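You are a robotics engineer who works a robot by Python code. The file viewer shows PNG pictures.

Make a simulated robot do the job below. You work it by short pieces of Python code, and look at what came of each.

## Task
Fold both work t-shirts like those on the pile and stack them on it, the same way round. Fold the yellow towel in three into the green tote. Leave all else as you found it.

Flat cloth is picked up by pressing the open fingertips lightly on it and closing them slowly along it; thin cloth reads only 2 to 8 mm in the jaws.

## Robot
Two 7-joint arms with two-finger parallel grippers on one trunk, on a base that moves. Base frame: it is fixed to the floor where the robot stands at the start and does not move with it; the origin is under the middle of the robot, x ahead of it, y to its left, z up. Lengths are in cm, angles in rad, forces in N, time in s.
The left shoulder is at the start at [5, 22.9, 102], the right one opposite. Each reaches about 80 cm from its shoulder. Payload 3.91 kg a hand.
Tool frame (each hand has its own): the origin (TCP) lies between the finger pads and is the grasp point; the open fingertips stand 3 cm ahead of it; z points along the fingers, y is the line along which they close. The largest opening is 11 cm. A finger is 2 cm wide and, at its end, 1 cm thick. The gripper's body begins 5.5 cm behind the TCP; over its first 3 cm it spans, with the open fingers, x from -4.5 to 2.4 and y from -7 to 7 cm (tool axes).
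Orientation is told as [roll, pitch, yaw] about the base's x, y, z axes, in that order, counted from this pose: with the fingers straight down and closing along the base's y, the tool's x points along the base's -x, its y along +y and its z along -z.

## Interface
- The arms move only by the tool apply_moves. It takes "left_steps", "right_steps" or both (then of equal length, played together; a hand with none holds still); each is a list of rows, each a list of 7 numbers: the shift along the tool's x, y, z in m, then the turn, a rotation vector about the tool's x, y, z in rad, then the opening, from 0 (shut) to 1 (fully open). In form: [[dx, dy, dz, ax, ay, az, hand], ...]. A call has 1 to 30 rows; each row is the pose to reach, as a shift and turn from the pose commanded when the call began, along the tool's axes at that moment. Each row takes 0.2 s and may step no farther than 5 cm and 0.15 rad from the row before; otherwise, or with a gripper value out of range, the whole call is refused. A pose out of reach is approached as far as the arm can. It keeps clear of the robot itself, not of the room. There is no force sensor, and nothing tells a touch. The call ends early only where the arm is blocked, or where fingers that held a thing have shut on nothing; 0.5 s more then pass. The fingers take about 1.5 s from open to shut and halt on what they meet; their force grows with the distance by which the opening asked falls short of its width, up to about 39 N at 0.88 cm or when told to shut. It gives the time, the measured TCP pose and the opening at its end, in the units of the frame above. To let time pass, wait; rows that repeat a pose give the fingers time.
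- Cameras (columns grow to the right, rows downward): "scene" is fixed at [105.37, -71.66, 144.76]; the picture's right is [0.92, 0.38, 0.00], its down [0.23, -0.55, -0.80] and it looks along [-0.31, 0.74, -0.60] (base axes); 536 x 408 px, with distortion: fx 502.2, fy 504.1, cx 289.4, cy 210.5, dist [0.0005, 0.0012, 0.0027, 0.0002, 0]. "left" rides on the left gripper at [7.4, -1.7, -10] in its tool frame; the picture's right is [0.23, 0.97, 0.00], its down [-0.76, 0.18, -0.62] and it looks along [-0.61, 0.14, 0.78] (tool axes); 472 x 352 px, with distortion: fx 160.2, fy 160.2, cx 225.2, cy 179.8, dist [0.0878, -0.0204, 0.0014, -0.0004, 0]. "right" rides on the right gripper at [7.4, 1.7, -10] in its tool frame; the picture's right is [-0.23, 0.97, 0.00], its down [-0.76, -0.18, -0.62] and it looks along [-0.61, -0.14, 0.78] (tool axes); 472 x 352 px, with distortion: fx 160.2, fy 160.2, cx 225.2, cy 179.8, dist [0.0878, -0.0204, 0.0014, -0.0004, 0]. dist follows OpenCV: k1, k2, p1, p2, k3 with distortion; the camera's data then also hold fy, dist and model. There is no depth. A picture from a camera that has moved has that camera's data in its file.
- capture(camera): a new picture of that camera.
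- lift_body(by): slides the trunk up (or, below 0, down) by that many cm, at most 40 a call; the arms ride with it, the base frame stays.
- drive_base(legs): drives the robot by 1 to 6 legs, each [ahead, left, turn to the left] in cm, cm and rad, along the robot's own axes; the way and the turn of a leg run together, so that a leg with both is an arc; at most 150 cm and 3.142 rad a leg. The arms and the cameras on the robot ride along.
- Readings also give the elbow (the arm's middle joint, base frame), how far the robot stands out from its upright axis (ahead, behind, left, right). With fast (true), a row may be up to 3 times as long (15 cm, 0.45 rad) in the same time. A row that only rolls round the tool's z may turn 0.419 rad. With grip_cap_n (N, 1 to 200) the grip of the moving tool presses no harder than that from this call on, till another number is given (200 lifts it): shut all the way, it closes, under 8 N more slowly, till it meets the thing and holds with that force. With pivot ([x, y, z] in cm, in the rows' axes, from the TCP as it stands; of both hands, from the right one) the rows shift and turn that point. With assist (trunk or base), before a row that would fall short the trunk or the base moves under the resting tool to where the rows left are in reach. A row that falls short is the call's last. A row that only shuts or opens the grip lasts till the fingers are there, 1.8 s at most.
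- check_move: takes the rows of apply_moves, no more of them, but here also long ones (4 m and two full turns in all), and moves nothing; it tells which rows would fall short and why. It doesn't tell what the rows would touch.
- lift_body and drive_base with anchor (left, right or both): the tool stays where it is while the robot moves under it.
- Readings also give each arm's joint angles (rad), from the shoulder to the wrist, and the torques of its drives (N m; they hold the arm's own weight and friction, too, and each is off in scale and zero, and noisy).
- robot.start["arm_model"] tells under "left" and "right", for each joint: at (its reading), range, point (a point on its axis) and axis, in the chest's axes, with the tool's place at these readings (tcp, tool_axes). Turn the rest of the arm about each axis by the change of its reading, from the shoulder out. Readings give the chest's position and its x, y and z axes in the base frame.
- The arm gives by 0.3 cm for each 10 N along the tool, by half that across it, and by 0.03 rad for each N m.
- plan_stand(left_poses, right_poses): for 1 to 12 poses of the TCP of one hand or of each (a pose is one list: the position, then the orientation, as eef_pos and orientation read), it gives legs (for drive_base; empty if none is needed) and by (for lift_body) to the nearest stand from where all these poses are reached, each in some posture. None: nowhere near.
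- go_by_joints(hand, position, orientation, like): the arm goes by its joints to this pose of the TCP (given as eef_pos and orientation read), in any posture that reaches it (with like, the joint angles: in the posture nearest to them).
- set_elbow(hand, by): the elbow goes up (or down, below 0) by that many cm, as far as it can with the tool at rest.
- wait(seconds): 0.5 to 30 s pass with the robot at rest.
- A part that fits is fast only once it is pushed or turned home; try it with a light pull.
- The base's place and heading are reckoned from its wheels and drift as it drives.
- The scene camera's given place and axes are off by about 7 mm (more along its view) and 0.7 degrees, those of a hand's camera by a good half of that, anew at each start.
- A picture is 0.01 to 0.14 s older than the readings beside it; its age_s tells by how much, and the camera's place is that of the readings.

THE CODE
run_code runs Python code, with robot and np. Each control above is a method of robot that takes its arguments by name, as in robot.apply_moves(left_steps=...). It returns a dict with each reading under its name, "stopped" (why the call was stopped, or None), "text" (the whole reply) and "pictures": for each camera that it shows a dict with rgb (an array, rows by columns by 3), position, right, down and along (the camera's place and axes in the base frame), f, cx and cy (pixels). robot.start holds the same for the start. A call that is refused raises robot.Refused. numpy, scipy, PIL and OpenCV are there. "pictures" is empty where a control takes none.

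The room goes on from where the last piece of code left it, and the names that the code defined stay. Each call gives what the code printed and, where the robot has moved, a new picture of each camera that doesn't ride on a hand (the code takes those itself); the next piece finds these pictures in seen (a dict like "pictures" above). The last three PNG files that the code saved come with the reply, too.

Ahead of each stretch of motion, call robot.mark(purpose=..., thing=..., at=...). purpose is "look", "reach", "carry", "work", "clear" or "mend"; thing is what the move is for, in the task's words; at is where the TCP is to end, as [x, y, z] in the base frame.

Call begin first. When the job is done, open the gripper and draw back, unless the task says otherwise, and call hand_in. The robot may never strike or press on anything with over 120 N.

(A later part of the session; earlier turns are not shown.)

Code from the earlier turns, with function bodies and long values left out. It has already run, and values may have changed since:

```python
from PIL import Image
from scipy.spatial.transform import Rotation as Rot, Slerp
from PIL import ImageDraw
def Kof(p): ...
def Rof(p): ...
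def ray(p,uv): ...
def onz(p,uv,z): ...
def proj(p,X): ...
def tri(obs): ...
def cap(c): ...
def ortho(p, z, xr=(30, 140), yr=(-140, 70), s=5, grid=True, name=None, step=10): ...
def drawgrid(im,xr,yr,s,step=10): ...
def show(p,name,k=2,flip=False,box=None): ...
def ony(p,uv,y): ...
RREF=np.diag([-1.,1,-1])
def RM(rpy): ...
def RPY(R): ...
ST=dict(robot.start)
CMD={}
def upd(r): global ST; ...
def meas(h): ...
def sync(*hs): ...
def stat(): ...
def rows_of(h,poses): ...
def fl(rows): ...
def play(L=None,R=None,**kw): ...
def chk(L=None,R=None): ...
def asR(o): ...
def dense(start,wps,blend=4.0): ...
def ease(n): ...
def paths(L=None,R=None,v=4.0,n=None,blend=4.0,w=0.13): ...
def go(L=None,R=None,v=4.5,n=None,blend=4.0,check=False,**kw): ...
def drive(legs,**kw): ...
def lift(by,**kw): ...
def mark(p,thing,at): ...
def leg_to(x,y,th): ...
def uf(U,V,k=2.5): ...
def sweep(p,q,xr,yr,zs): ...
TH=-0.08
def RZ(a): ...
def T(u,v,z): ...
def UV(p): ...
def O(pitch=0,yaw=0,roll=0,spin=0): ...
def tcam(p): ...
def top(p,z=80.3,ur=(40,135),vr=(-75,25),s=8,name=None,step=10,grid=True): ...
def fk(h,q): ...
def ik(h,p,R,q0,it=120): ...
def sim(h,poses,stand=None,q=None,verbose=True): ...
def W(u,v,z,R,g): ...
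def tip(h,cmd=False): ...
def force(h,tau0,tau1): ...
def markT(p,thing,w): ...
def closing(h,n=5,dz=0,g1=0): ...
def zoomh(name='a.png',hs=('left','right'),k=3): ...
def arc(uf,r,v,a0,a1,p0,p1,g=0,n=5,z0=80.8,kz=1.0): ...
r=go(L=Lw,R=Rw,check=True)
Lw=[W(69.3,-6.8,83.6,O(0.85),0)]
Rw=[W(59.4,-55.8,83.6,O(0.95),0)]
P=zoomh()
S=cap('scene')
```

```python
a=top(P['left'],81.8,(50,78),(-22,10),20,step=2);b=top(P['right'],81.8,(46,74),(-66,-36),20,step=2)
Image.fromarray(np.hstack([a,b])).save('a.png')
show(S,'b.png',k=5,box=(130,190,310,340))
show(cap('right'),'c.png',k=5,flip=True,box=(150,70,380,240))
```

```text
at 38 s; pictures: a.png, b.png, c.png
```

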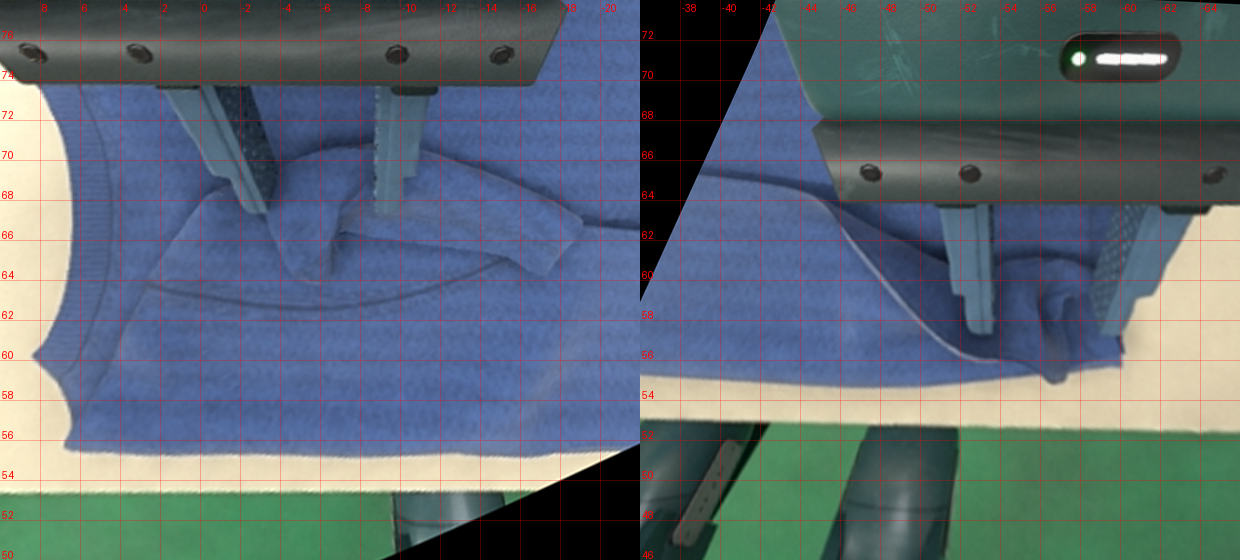

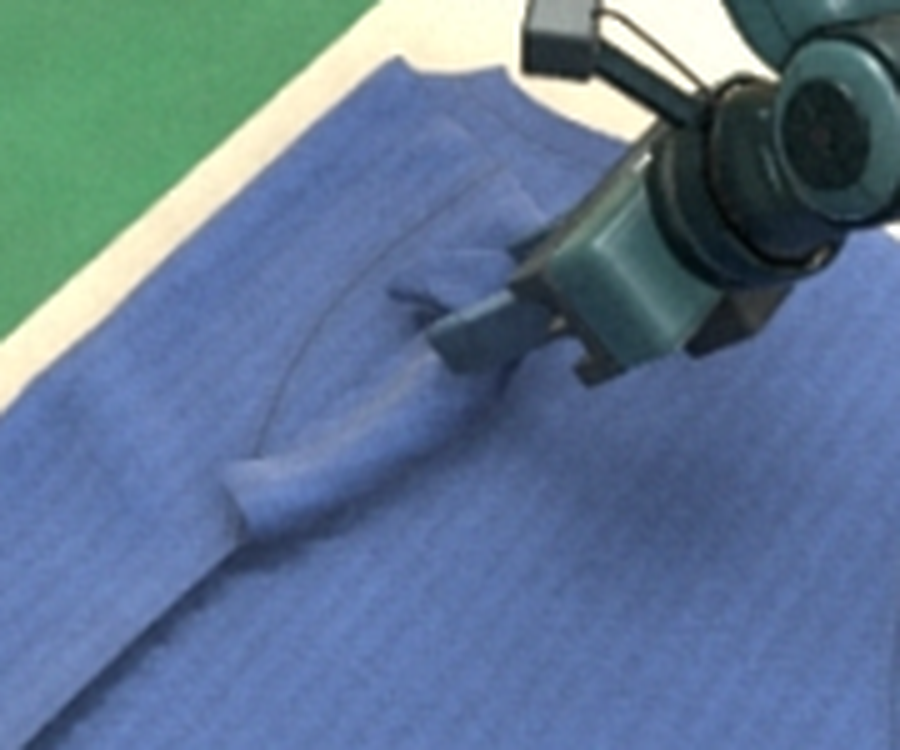

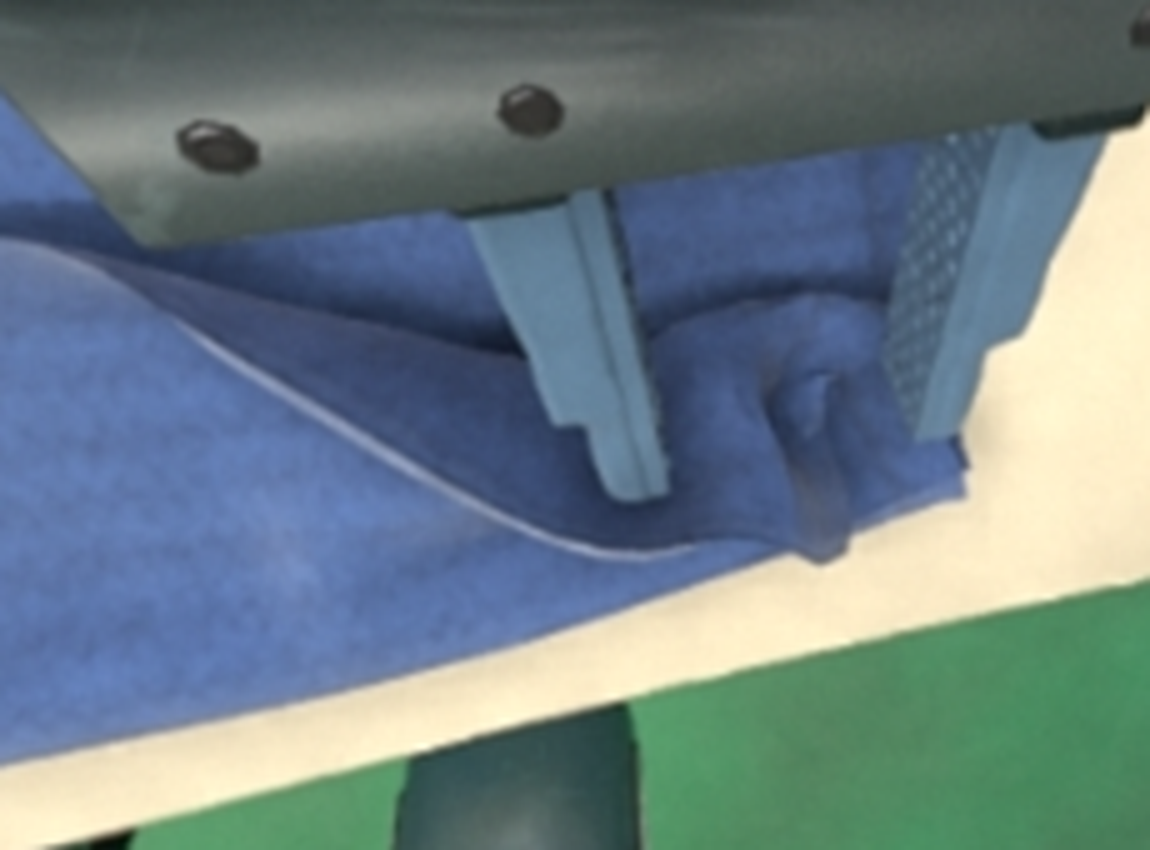

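```python
Lw=[W(67.2,-7.0,82.9,O(0.7),0.25),W(68,-7.0,82.5,O(0.65),0.25),W(76.5,-7.0,82.1,O(0.35),0.25),W(81,-7,86,O(0.15),0.35)]
Rw=[W(64,-55.8,86,O(0.8),0.4),W(72,-56,91,O(0.3),0.4)]
markT('work','blue work t-shirt',Lw[-1])
go(L=Lw,R=Rw,check=True)
go(L=Lw,R=Rw,v=2.5,blend=0.75)
stat()
S=cap('scene');PL,PR=cap('left'),cap('right')
top(S,81,(40,110),(-50,30),10,'b.png',step=5)
a=top(PL,81,(55,105),(-30,20),12,step=5);b=top(PR,81,(48,98),(-75,-25),12,step=5)
Image.fromarray(np.hstack([a,b])).save('a.png')
```

```text
every row is in reach
left [80.63, -13.49, 88.97] [-0.002, 0.152, -0.082] w 3.91 elb [60.5, 3.82, 115.98] q [1.592, 0.579, -1.892, 1.248, 1.782, -1.405, 0.616]
right [68.12, -61.57, 93.91] [0.0, 0.304, -0.079] w 4.35 elb [49.71, -78.42, 119.6] q [1.766, 0.827, -1.977, 1.606, -1.239, 1.532, -2.429]
t 40.0 base [25.9, -32.16, -0.073] chest [25.84, -32.08, 116.1] stopped None
at 40 s; pictures: scene, b.png, a.png
```

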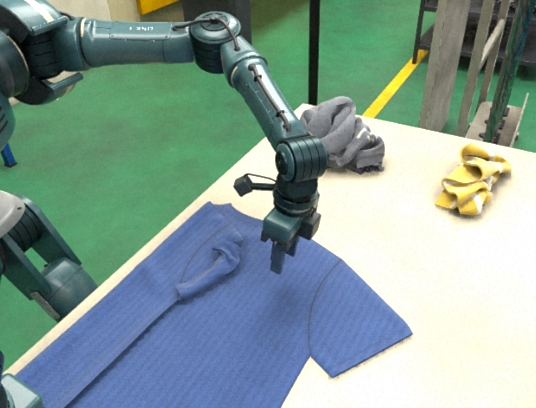

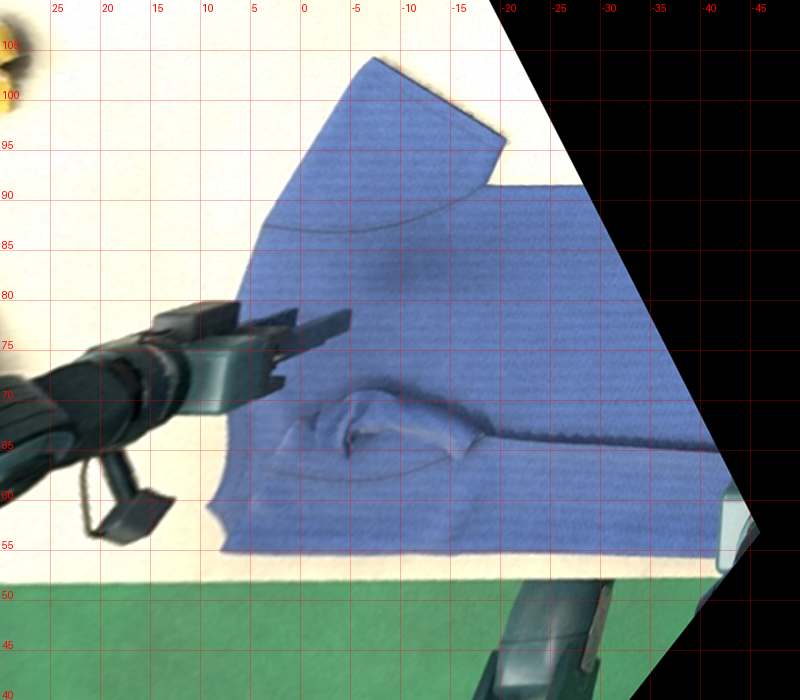

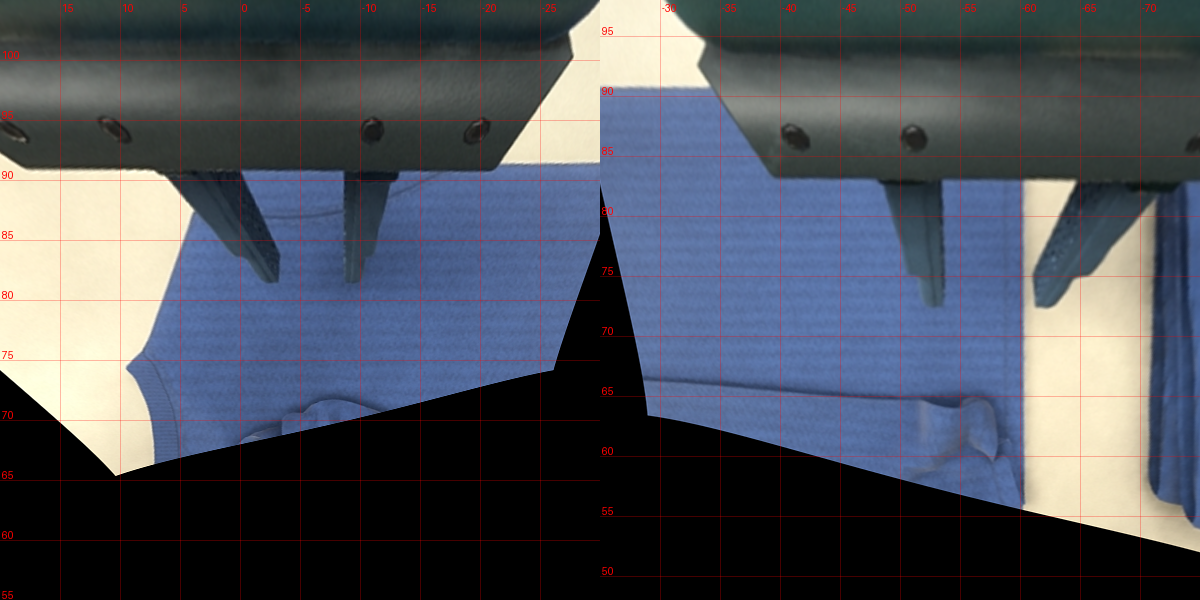

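```python
Lw=[W(63,-8.5,86,O(-0.25),0.4),W(61,-8.5,84.5,O(-0.3),0.4),W(61.3,-8.5,81.85,O(-0.3),0.4),W(74,-8.5,81.85,O(-0.3),0.4),W(79,-8.5,82.6,O(-0.3),0.4),W(88,-8.5,88,O(-0.2),0.4)]
Rw=[W(88.5,-57,85,O(-0.1),0.4)]
markT('mend','blue work t-shirt',Lw[-1])
go(L=Lw,R=Rw,check=True)
go(L=Lw,R=Rw,v=3.0,blend=0.75)
stat()
S=cap('scene');PL,PR=cap('left'),cap('right')
top(S,81,(40,110),(-50,30),10,'b.png',step=5)
a=top(PL,80.6,(70,110),(-30,15),14,step=5);b=top(PR,80.6,(70,110),(-75,-35),14,step=5)
Image.fromarray(np.hstack([a,b])).save('a.png')
```

```text
every row is in reach
left [86.35, -15.54, 90.91] [0.004, -0.198, -0.084] w 4.43 elb [60.61, 3.41, 117.81] q [1.656, 0.564, -1.939, 1.304, 1.59, -1.134, 0.74]
right [83.34, -63.83, 87.97] [0.001, -0.1, -0.079] w 4.35 elb [54.5, -73.38, 116.0] q [1.593, 0.611, -1.95, 1.127, -1.442, 1.161, -2.632]
t 45.1 base [25.9, -32.16, -0.073] chest [25.84, -32.09, 116.18] stopped None
at 45 s; pictures: scene, b.png, a.png
```

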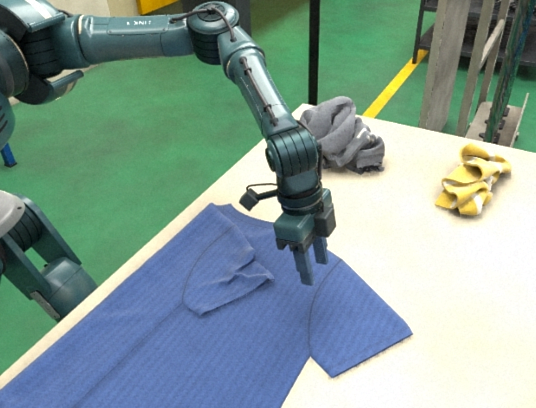

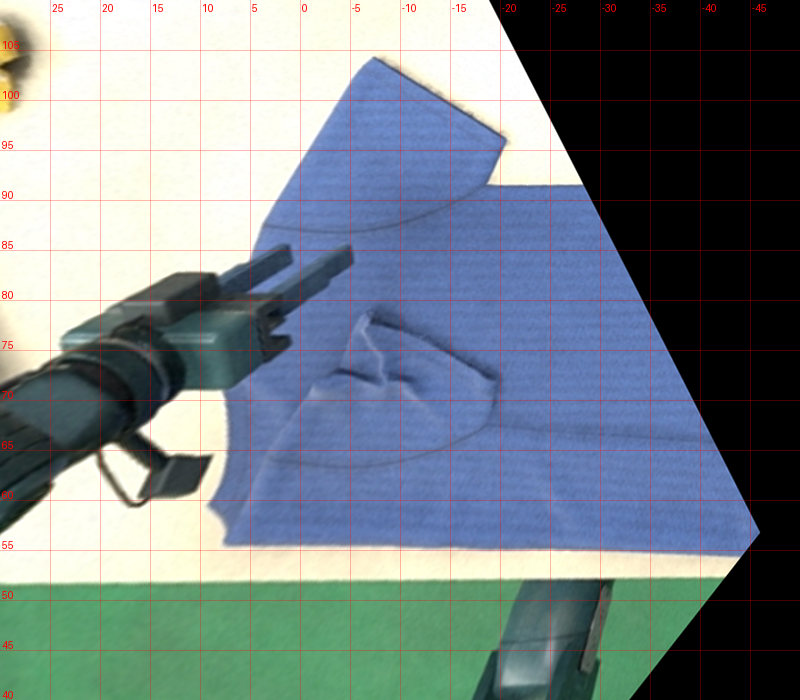

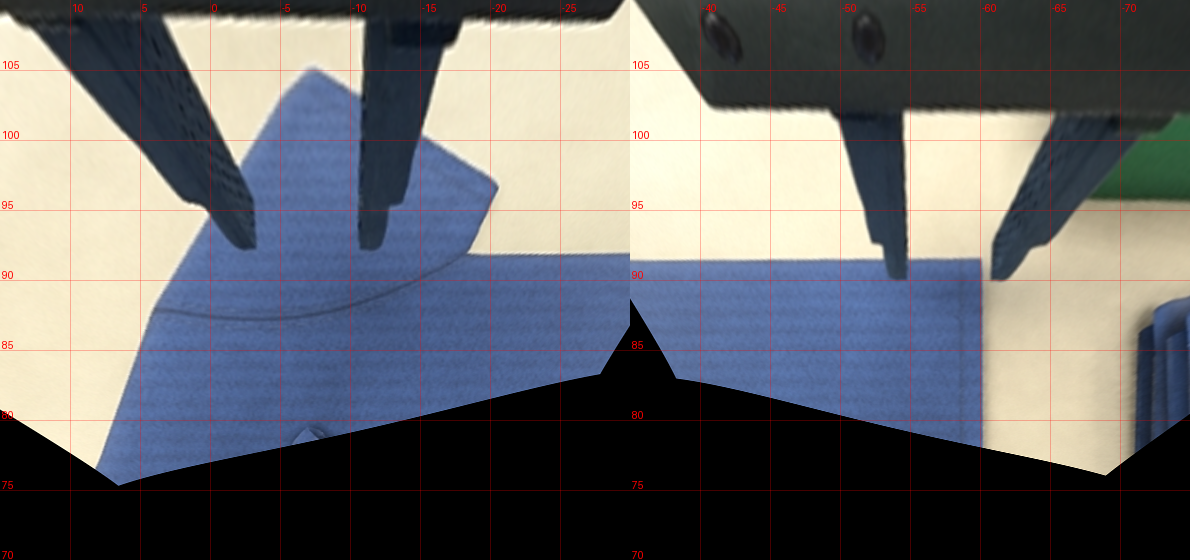

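```python
def O2(yaw=0,pitch=0,roll=0): return RZ(TH+yaw)@Rot.from_euler('x',roll).as_matrix()@Rot.from_euler('y',pitch).as_matrix()@RREF
yl=np.radians(-32)
RL=O2(yl,-0.66);RR=O2(-np.pi/2,0)
Lw=[W(101.8,-5.8,83.5,RL,0.34)];Rw=[W(90.4,-58.2,83.2,RR,0.34)]
sim('left',[W(101.8,-5.8,80.6,RL,0)]);sim('right',[W(90.4,-58.2,80,RR,0)])
go(L=Lw+[W(101.8,-5.8,80.5,RL,0.34)],R=Rw+[W(90.4,-58.2,80,RR,0.34)],check=True)
sim('left',[W(101.8,-5.8,80.6,RL,0),W(81,-7,99,O2(-np.pi/2,-0.66,0.1),0),W(61.5,-7.4,82.5,O2(np.radians(-148),-0.66,0.4),0)],stand=(31,-30,0,113))
sim('right',[W(90.4,-58.2,80,RR,0),W(74,-58.2,82,O2(-np.pi/2,0,0.5),0)],stand=(31,-30,0,113))
```

```text
l [100.2  -4.8  83. ] err 0.0 [ 1.25  0.32 -1.52  0.39  1.95 -0.73 -0.75] elb [ 61.6   1.2 106.9]
r [ 90.4 -58.2  83. ] err 0.0 [ 1.45  0.41 -1.97  0.68 -1.28  1.21 -1.33] elb [ 62.5 -63.2 112. ]
every row is in reach
l [100.2  -4.8  83. ] err 0.0 [ 1.34  0.57 -1.67  0.87  1.82 -0.65 -0.41] elb [ 62.4   8.1 106.7]
l [ 80.8  -5.2 101.4] err 0.0 [ 1.57  1.08 -1.47  1.6   2.12 -1.28 -1.15] elb [ 52.3  19.4 113.2]
l [62.6 -5.6 84.7] err 0.0 [ 1.16  1.27 -1.57  1.91  2.12 -1.24 -2.31] elb [ 46.2  21.9 108.5]
r [ 90.4 -58.2  83. ] err 0.0 [ 1.56  0.54 -2.    0.98 -1.32  1.21 -1.18] elb [ 63.5 -67.2 112. ]
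r [ 72.6 -58.2  84.6] err 0.0 [ 1.76  1.19 -2.24  2.24 -2.37  0.96 -0.22] elb [ 48.9 -81.1 114.2]
at 45 s; pictures: scene
```

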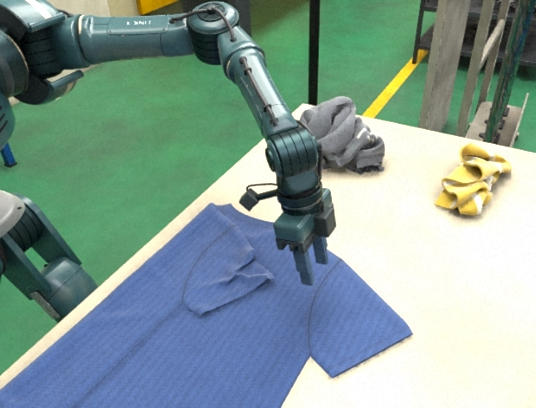

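```python
sync()
Lw=[W(101.8,-5.8,82.8,RL,0.34)];Rw=[W(90.4,-58.2,82.3,RR,0.34)]
markT('reach','blue work t-shirt',Lw[-1])
go(L=Lw,R=Rw)
stat();print(tip('left'),tip('right'))
def fingers_on(I,h,ur,vr,s,pose=None):
    p,R,g=pose or (*meas(h),CMD[h][2]);d=ImageDraw.Draw(I)
    t=p+3*R[:,2]
    for sg in(-1,1):
        c=[(t+R[:,1]*sg*(g*5.5+a)+R[:,0]*b)@RZ(TH) for a,b in((0,-.8),(1,-.8),(1,.8),(0,.8))]
        d.polygon([((vr[1]-q[1])*s,(ur[1]-q[0])*s) for q in c],outline=(255,255,0))
def hover(z=80.6,hs=('left','right'),r=12,s=24,name='a.png'):
    out=[];P={}
    for h in hs:
        P[h]=cap(h);t=np.round(tip(h));ur=(t[0]-r,t[0]+r);vr=(t[1]-r,t[1]+r)
        I=Image.fromarray(top(P[h],z,ur,vr,s,step=2));fingers_on(I,h,ur,vr,s);out.append(np.array(I))
    Image.fromarray(np.hstack(out)).save(name);return P
P=hover()
```

```text
left [99.52, -12.76, 85.15] [-0.009, -0.663, -0.632] w 3.82 elb [61.4, -1.91, 107.8] q [1.279, 0.384, -1.501, 0.513, 1.873, -0.744, -0.649]
right [85.37, -65.2, 85.27] [-0.005, 0.0, -1.657] w 3.74 elb [56.98, -68.8, 113.19] q [1.491, 0.442, -1.934, 0.733, -1.316, 1.26, -1.292]
t 48.5 base [25.9, -32.16, -0.073] chest [25.84, -32.06, 116.18] stopped None
[101.78  -5.76  82.79] [ 90.29 -58.17  82.27]
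at 48 s; pictures: scene, a.png
```

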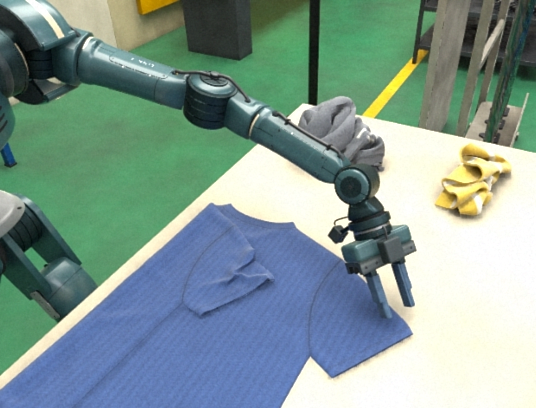

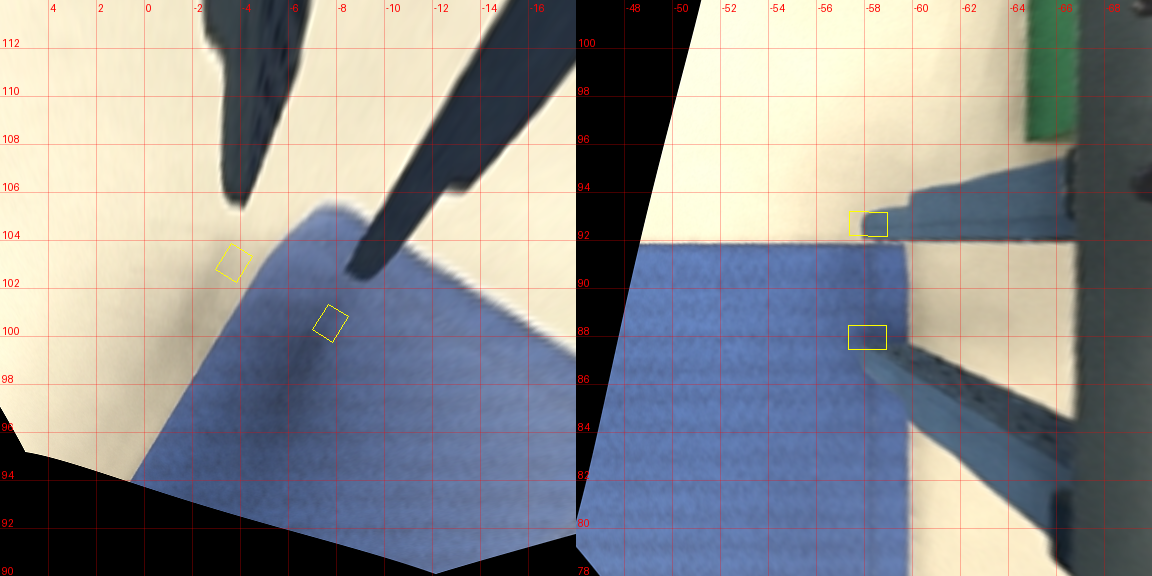

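```python
sync()
def touch(L=None,R=None,n=3):
    t0={h:ST[h+'_joint torques'] for h in('left','right')}
    go(L=[L] if L else None,R=[R] if R else None,n=n)
    for h,w in(('left',L),('right',R)):
        if w: print(h,'cmd',tip(h,True),'meas',tip(h),'F',force(h,t0[h],ST[h+'_joint torques']).round(1))
def closing2(h,keep=0,n=6,dz=0,g1=0):
    """close; keep=+1/-1: the finger on the tool's +y/-y side stays where it is"""
    p,R,g=CMD[h];out=[]
    for i in range(1,n+1):
        gi=g+(g1-g)*i/n
        out.append((p+keep*R[:,1]*(g-max(gi,0.03))*5.5+np.array([0,0,dz]),R,gi))
    return out+[out[-1]]
markT('reach','blue work t-shirt',W(102.5,-6.0,80.6,RL,0.34))
touch(W(102.5,-6.0,80.6,RL,0.34),W(90.6,-57.9,80.1,RR,0.34))
```

```text
left cmd [102.5  -6.   80.6] meas [102.52  -5.95  81.29] F [ 1.5  1.6 12.3]
right cmd [ 90.6 -57.9  80.1] meas [ 90.59 -57.97  80.21] F [ 0.1 -0.4  1.3]
at 50 s; pictures: scene
```

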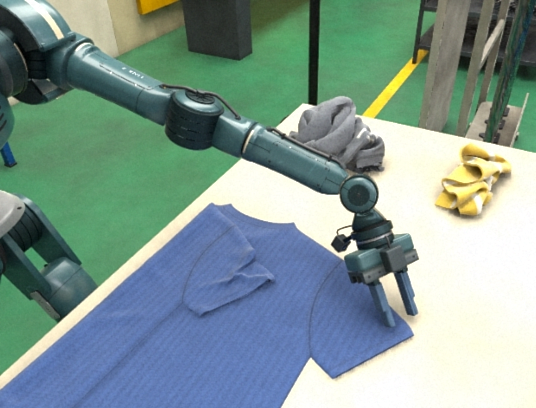

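```python
markT('work','blue work t-shirt',CMD['left'])
play(L=closing2('left',-1,dz=0.35),R=closing2('right',-1,dz=-0.15))
stat();print(tip('left'),tip('right'))
P=zoomh(k=4)
```

```text
left [99.31, -14.37, 83.72] [0.007, -0.668, -0.641] w 0.23 elb [61.49, -2.69, 107.33] q [1.274, 0.354, -1.569, 0.511, 1.908, -0.686, -0.63]
right [84.12, -64.87, 83.17] [0.005, 0.0, -1.646] w 0.36 elb [56.5, -69.8, 112.9] q [1.492, 0.476, -1.998, 0.833, -1.299, 1.18, -1.248]
t 52.0 base [25.9, -32.16, -0.073] chest [25.77, -32.08, 116.0] stopped None
[101.73  -7.36  81.36] [ 89.05 -57.94  80.17]
at 52 s; pictures: scene, a.png
```

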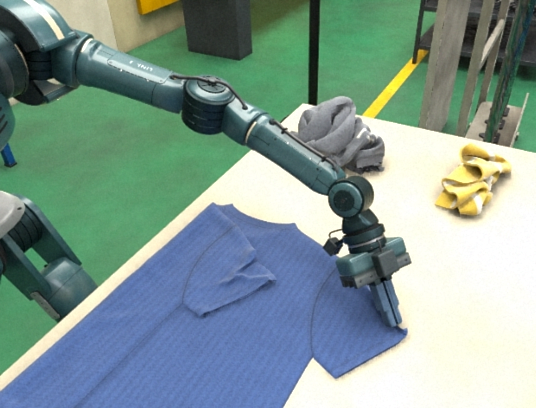

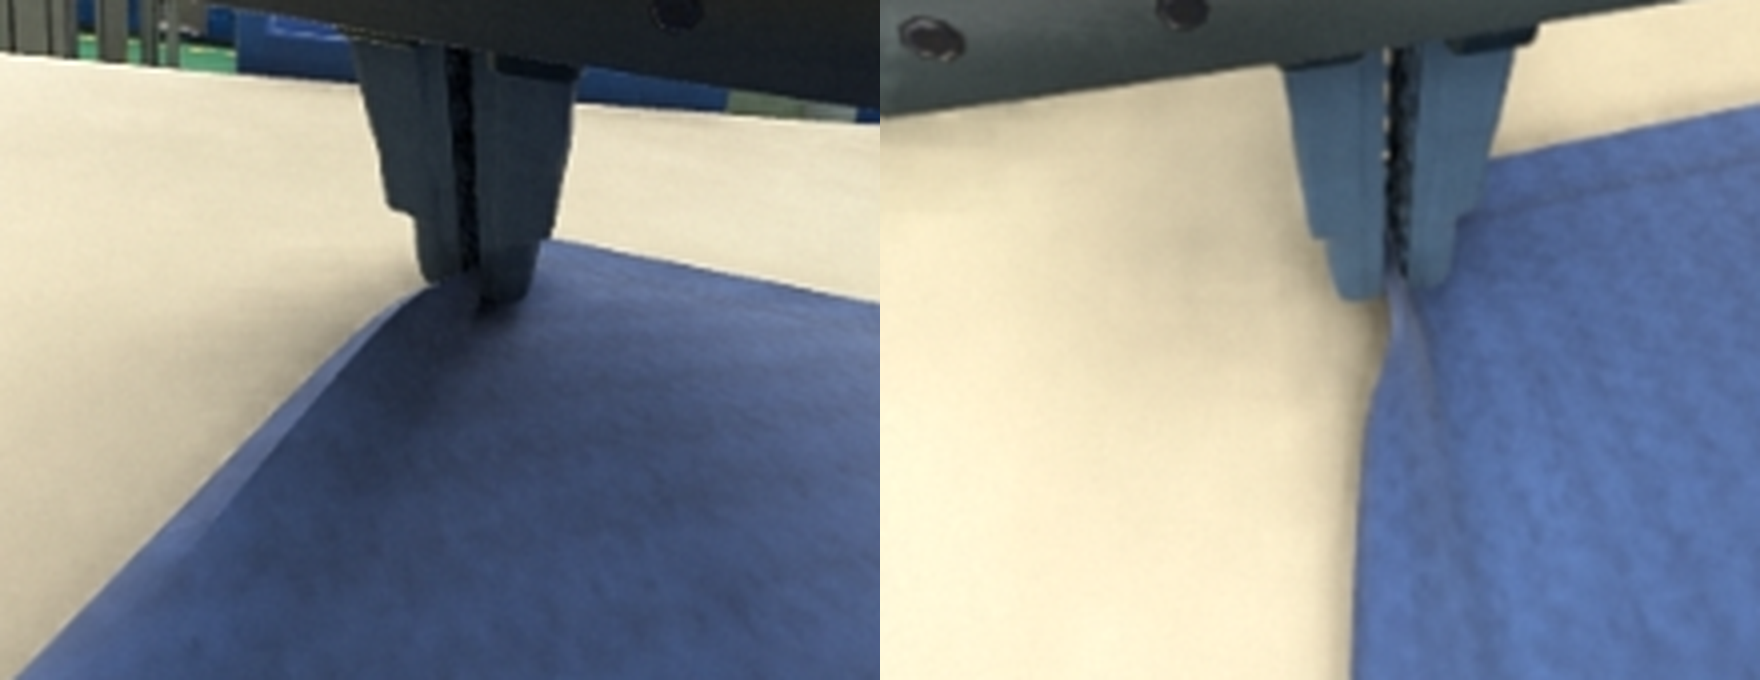

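```python
um=81.6
A=np.linspace(0,1,9)[1:]
Lw=[W(um+20.1*np.cos(a*np.pi)*(1-0.08*np.sin(a*np.pi)),-7.4,81.3+1.6*a+16*np.sin(a*np.pi),O2(np.radians(-32-116*a),-0.66-0.35*np.sin(a*np.pi)+0.1*a,0.4*a),0) for a in A]
Rw=[W(um+7.3*np.cos(a*np.pi),-58.0,80.3+1.6*a+5.6*np.sin(a*np.pi),O2(-np.pi/2,0,0.5*a),0) for a in A]
r=go(L=Lw,R=Rw,check=True)
if 'every row' in r['text']:
    markT('work','blue work t-shirt',Lw[-1])
    go(L=Lw,R=Rw,v=3.5,blend=1)
    stat();print(tip('left'),tip('right'))
    P=zoomh();S=cap('scene')
    top(S,81,(40,110),(-50,30),10,'b.png',step=5)
    top(P['right'],81,(50,95),(-70,-30),14,'c.png',step=5)
```

```text
every row is in reach
left [61.68, -10.75, 85.13] [0.457, -0.512, -2.896] w 0.23 elb [45.39, 17.61, 108.41] q [0.93, 1.192, -1.316, 1.857, 1.95, -1.236, -2.239]
right [68.04, -63.71, 84.43] [0.506, 0.002, -1.644] w 0.36 elb [42.09, -83.51, 115.3] q [1.607, 1.126, -2.152, 2.091, -2.412, 0.895, -0.227]
t 56.8 base [25.9, -32.16, -0.073] chest [25.84, -32.1, 115.91] stopped None
[61.52 -7.46 82.78] [ 74.37 -58.05  81.81]
at 57 s; pictures: scene, a.png, b.png, c.png
```

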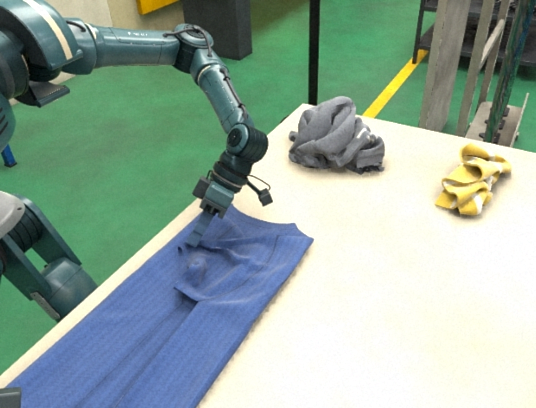

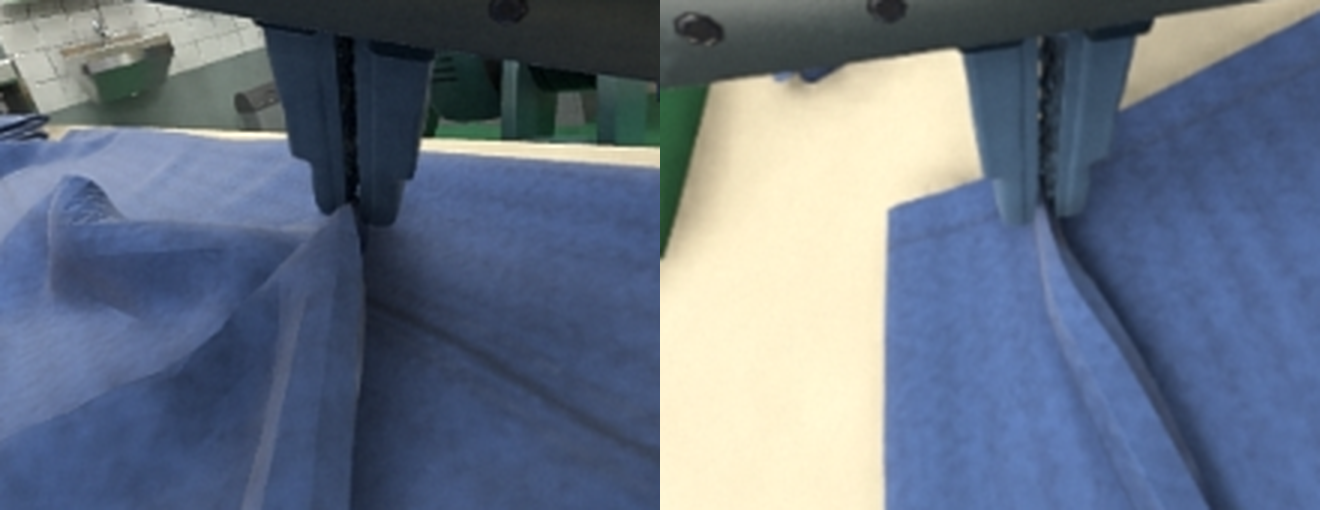

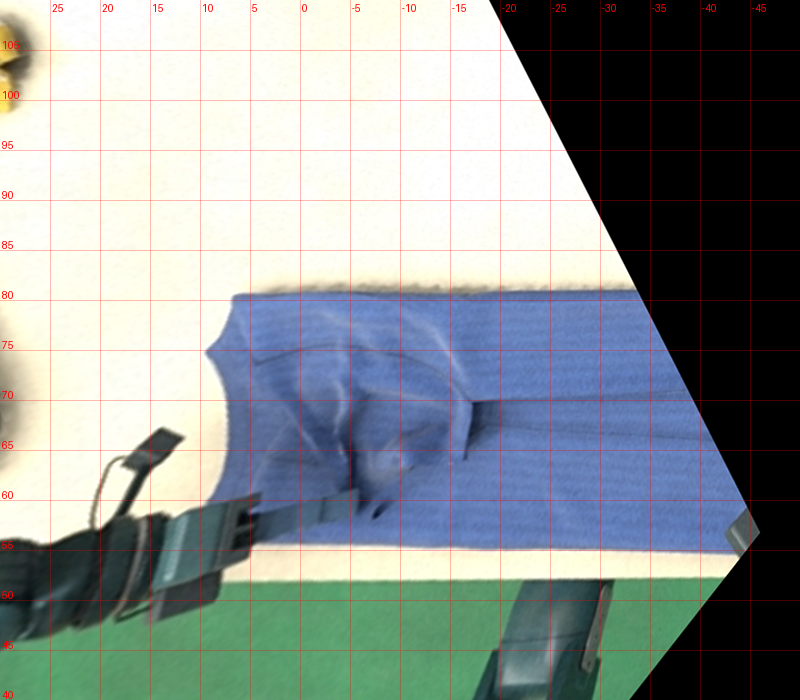

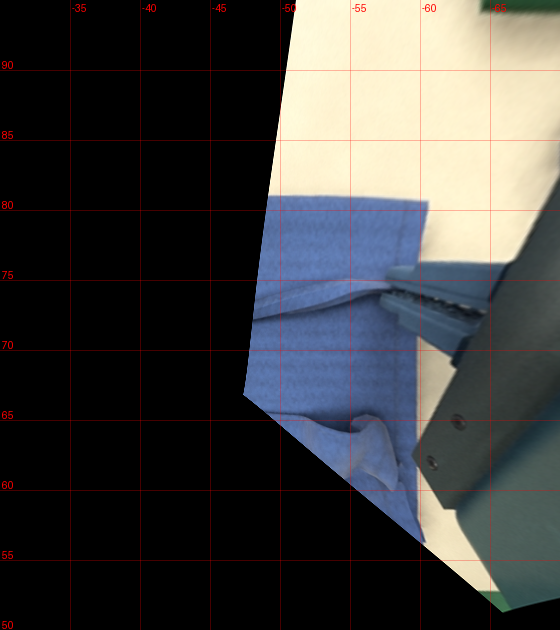

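```python
def rel(h,d=(0,0,0),g=None,R=None):
    p,R0_,g0=CMD[h]; return (p+RZ(TH)@np.array(d,float),R0_ if R is None else R,g0 if g is None else g)
YB=-np.pi+1e-3
mark('clear','blue work t-shirt',T(72,-20,101))
play(L=[rel('left',(-0.2,0.3,0.2),0.2),rel('left',(-0.6,0.8,0.6),0.35),rel('left',(-1,1.2,1.2),0.4)],R=[rel('right',(-0.4,0,0.3),0.2),rel('right',(-1.0,0,0.8),0.35),rel('right',(-1.6,0,1.4),0.4)])
Lw=[W(60,-5.5,90,O2(np.radians(-150),-0.45,0.3),0.4),W(72,-16,99,O2(YB,0.0,0),0.4)]
Rw=[W(71,-58,87,O2(-np.pi/2-0.2,0,0.3),0.4),W(60,-44,96,O2(YB,0,0),0.4)]
go(L=Lw,R=Rw,check=True)
go(L=Lw,R=Rw)
stat();S=cap('scene');PL,PR=cap('left'),cap('right')
top(S,81,(40,110),(-50,30),10,'b.png',step=5)
a=top(PL,81,(45,95),(-70,20),12,step=5);b=top(PR,81,(45,95),(-70,20),12,step=5)
Image.fromarray(np.vstack([a,b])).save('a.png')
```

```text
every row is in reach
left [70.46, -21.83, 101.95] [-0.005, 0.004, 3.063] w 4.45 elb [59.61, 5.41, 114.31] q [1.487, 0.635, -1.307, 1.838, 1.555, -1.798, -1.958]
right [56.24, -48.76, 98.91] [0.002, 0.007, 3.072] w 4.35 elb [49.7, -77.9, 121.8] q [1.85, 0.808, -1.787, 2.332, -1.447, 1.431, 1.494]
t 61.8 base [25.9, -32.16, -0.073] chest [25.85, -32.09, 115.96] stopped None
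at 62 s; pictures: scene, b.png, a.png
```

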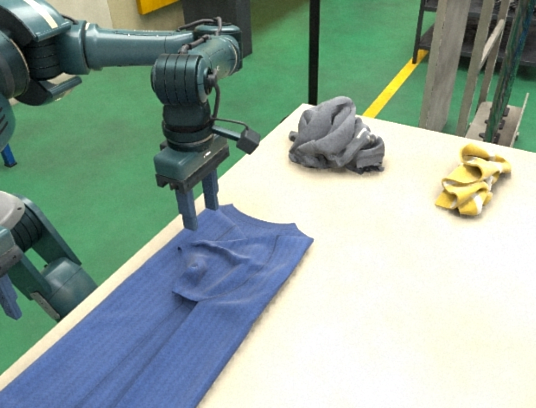

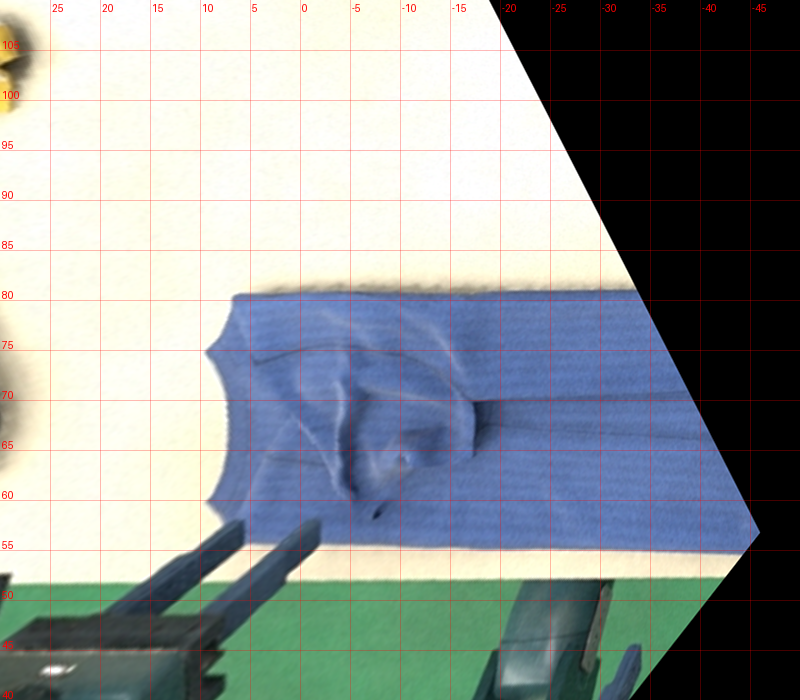

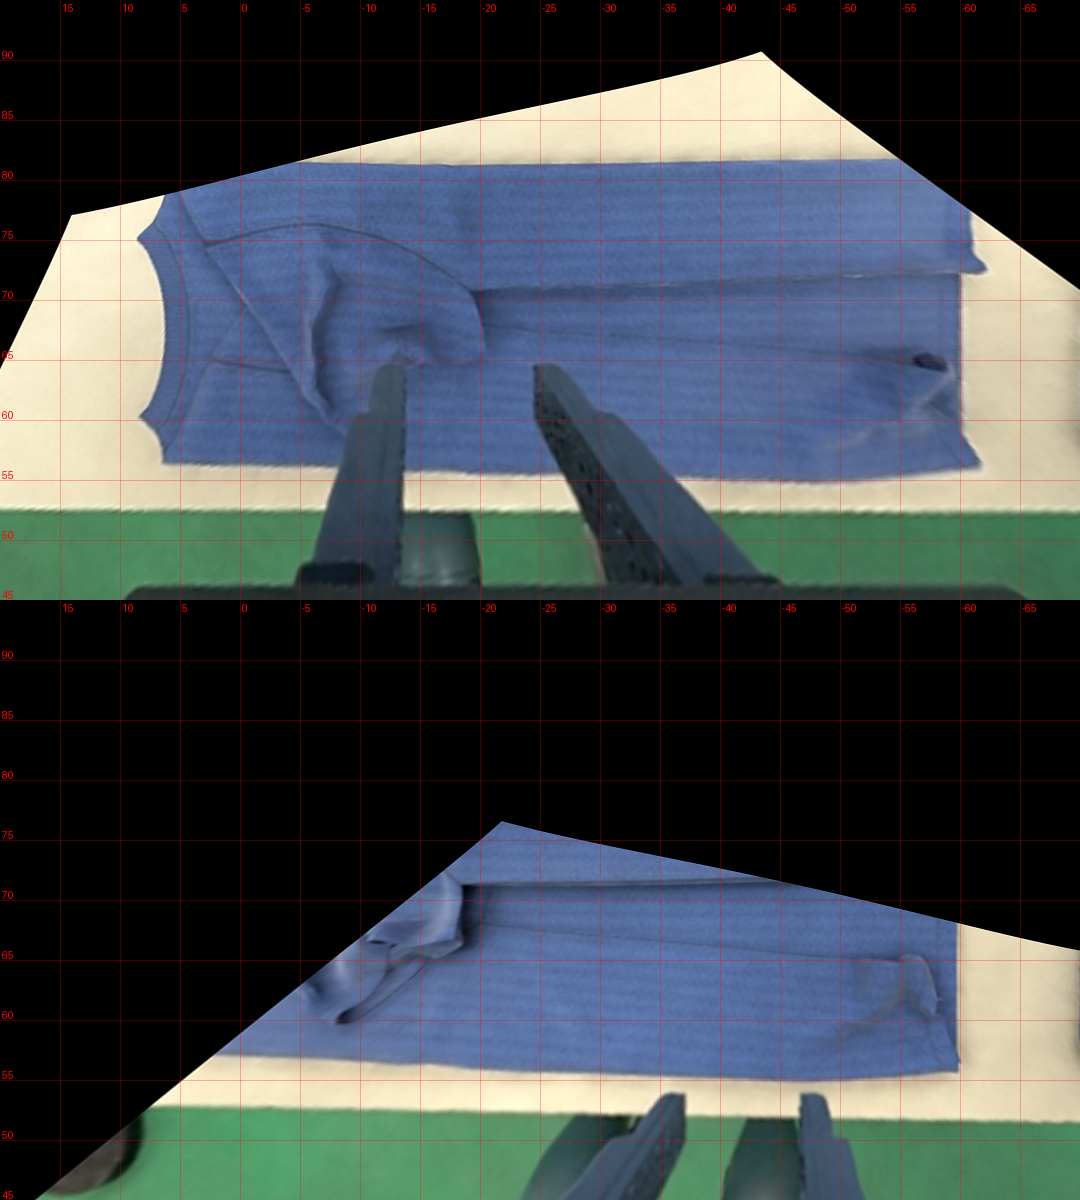

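```python
show(PR,'a.png',k=3,box=(0,0,472,220));show(S,'b.png',k=5,box=(140,190,320,340))
def OB(pitch=0,roll=0): return O2(YB,pitch,roll)
for st in[(30,-44,0,116)]:
    sim('left',[W(78,-58,80.5,OB(0.3),0),W(78,-48,95,OB(0.3,0.1),0)],stand=st);sim('right',[W(58,-58,80.5,OB(-0.2),0),W(58,-48,95,OB(-0.2,0.1),0)],stand=st)
for st in[(30,-8,0,116)]:
    sim('left',[W(78,-12,100,OB(0.3,0.2),0),W(78,4,83,OB(0.1,0.4),0)],stand=st);sim('right',[W(58,-12,100,OB(-0.2,0.2),0),W(58,4,83,OB(-0.2,0.4),0)],stand=st)
print(OB(0.3,0)[:,2]@RZ(TH),OB(0,0.3)[:,2]@RZ(TH),OB()[:,1]@RZ(TH))
```

```text
l [ 77.1 -58.   83.4] err 0.0 [ 1.24 -0.21 -1.64  1.11  0.98 -1.38 -1.74] elb [ 63.3 -29.5 106.2]
l [ 77.1 -47.7  97.9] err 0.0 [ 1.44  0.21 -1.42  1.66  1.17 -1.56 -1.71] elb [ 65.5 -16.7 112.2]
r [ 58.6 -58.   83.4] err 0.0 [ 1.5   0.71 -2.02  2.17 -1.7   1.22  1.46] elb [ 59.6 -85.7 113.4]
r [ 58.6 -47.7  97.9] err 0.0 [ 1.74  0.34 -1.72  2.07 -1.26  1.49  1.69] elb [ 64.4 -75.5 120.9]
l [ 77.1 -11.4 102.8] err 0.0 [ 1.5   0.26 -1.34  1.7   1.26 -1.55 -1.71] elb [ 65.4  20.9 114.3]
l [77.7  5.2 85.7] err 0.0 [ 1.1   0.77 -1.35  1.72  1.4  -1.13 -2.24] elb [ 56.2  35.2 105.8]
r [ 58.6 -11.4 102.9] err 0.0 [ 1.89  0.28 -1.69  2.   -1.08  1.59  1.69] elb [ 63.9 -37.5 125.2]
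r [58.6  5.1 85.7] err 0.4 [ 1.13 -0.36 -1.57  1.21 -1.8   1.95  1.65] elb [ 60.5 -18.1 103.8]
[ 2.95520059e-01  2.95520157e-04 -9.55336489e-01] [ 2.95520157e-04 -2.95520059e-01 -9.55336489e-01] [ 0.001     -0.9999995  0.       ]
at 62 s; pictures: a.png, b.png
```

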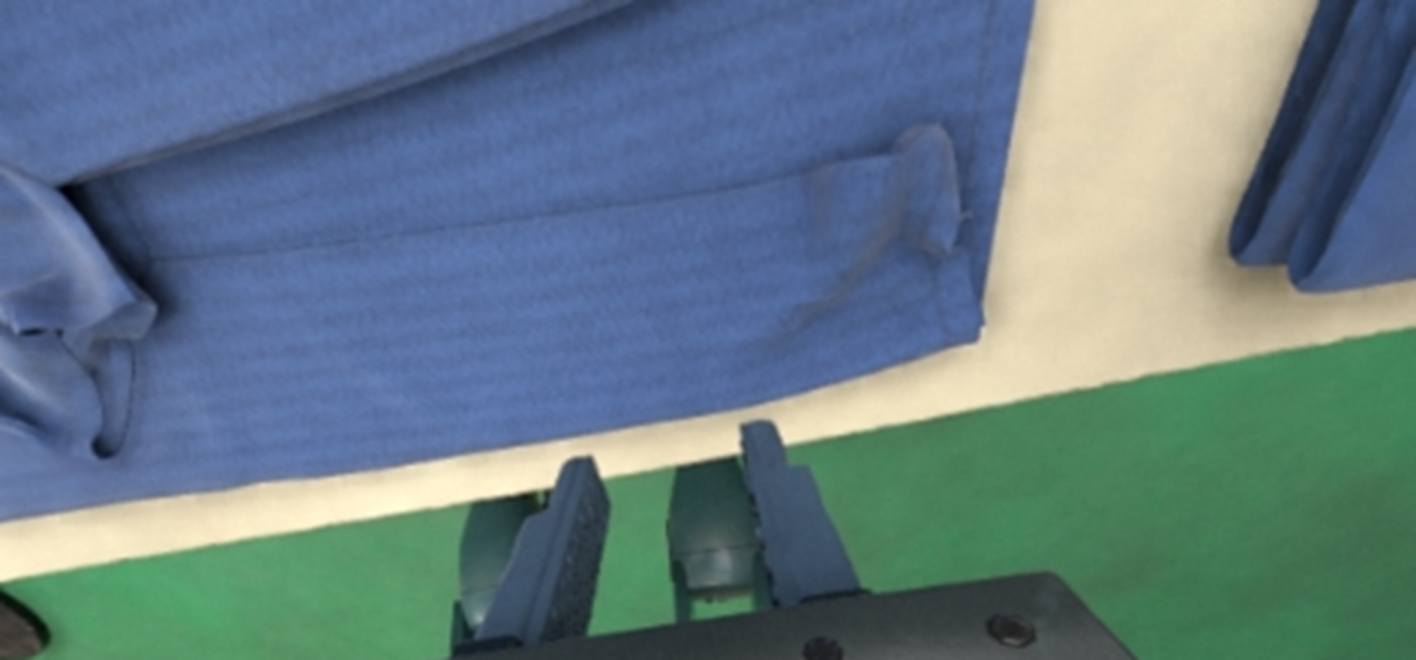

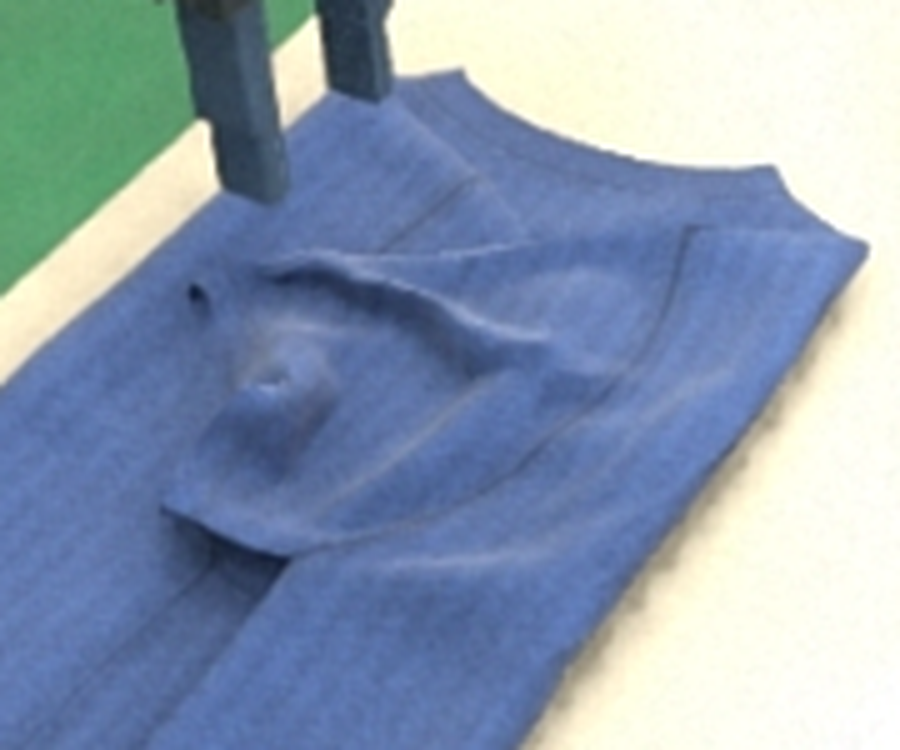

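```python
def stand(u,v,dth=0,**kw):
    p=T(u,v,0); return drive([leg_to(p[0],p[1],TH+dth)],**kw)
RL=OB(0.25);RR=OB(-0.15)
Lw=[W(77.2,-59,83.5,RL,0.45)];Rw=[W(58.4,-58.8,83.5,RR,0.45)]
markT('reach','blue work t-shirt',Lw[-1])
stand(29.5,-45)
r=go(L=Lw,R=Rw,check=True)
if 'every row' in r['text']:
    go(L=Lw,R=Rw)
    stat();print(tip('left'),tip('right'),UV(ST['chest position']))
    P=hover(80.8)
```

```text
every row is in reach
left [71.47, -64.99, 86.38] [0.0, 0.246, 3.061] w 4.75 elb [60.5, -35.41, 107.91] q [1.3, -0.218, -1.597, 1.11, 1.077, -1.431, -1.773]
right [53.94, -63.34, 86.41] [-0.004, -0.146, 3.061] w 4.96 elb [51.5, -91.5, 115.2] q [1.573, 0.738, -1.983, 2.231, -1.677, 1.255, 1.489]
t 66.1 base [25.79, -47.02, -0.08] chest [25.76, -46.98, 115.94] stopped None
[ 77.17 -59.07  83.47] [ 58.39 -58.81  83.44] [ 29.4 -44.8 115.9]
at 66 s; pictures: scene, a.png
```

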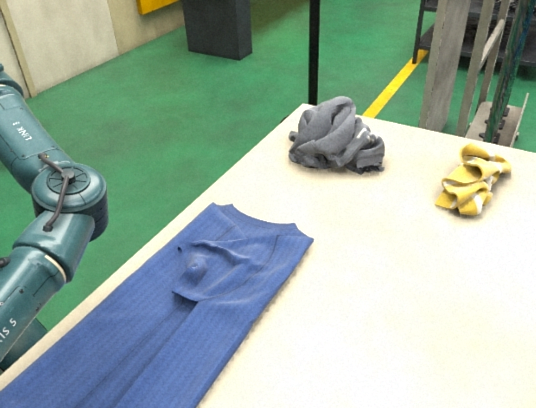

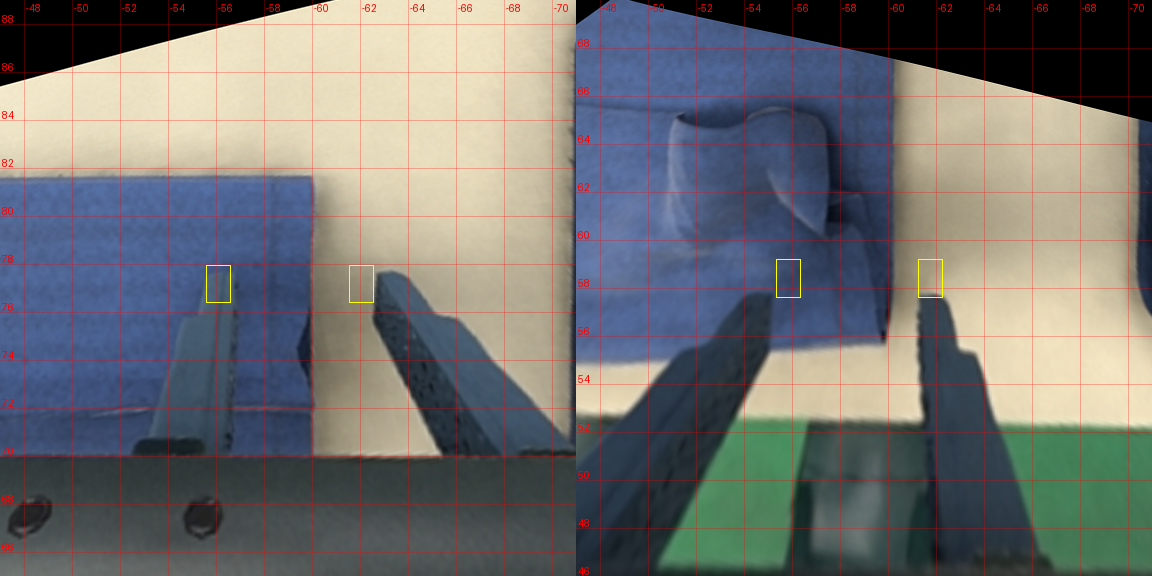

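```python
sync()
RL=OB(0.25,-0.05);RR=OB(-0.15,-0.05)
markT('reach','blue work t-shirt',W(77.8,-58.8,80.6,RL,0.45))
touch(W(77.8,-58.8,80.6,RL,0.45),W(58.2,-58.8,80.15,RR,0.45),n=4)
```

```text
left cmd [ 77.8 -58.8  80.6] meas [ 77.78 -58.8   80.85] F [0.1 1.9 4.4]
right cmd [ 58.2  -58.8   80.15] meas [ 58.21 -58.82  80.29] F [0.8 0.4 4. ]
at 67 s; pictures: scene
```

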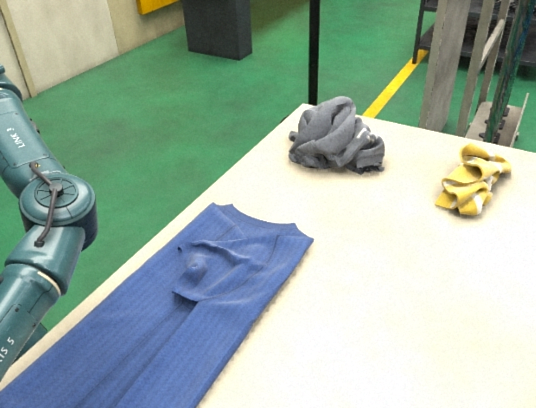

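```python
markT('work','blue work t-shirt',CMD['left'])
play(L=closing2('left',-1,n=7,dz=-0.15),R=closing2('right',-1,n=7,dz=-0.15))
stat();print(tip('left'),tip('right'))
P=zoomh(k=4)
```

```text
left [72.27, -62.72, 83.8] [-0.051, 0.255, 3.054] w 0.44 elb [60.49, -34.39, 106.79] q [1.265, -0.183, -1.635, 1.11, 1.044, -1.422, -1.785]
right [53.99, -61.13, 83.31] [-0.044, -0.151, 3.073] w 0.84 elb [52.69, -90.0, 112.81] q [1.478, 0.672, -1.986, 2.166, -1.747, 1.19, 1.504]
t 68.8 base [25.79, -47.02, -0.08] chest [25.69, -46.94, 115.95] stopped None
[ 77.81 -56.6   80.9 ] [ 58.25 -56.49  80.35]
at 69 s; pictures: scene, a.png
```

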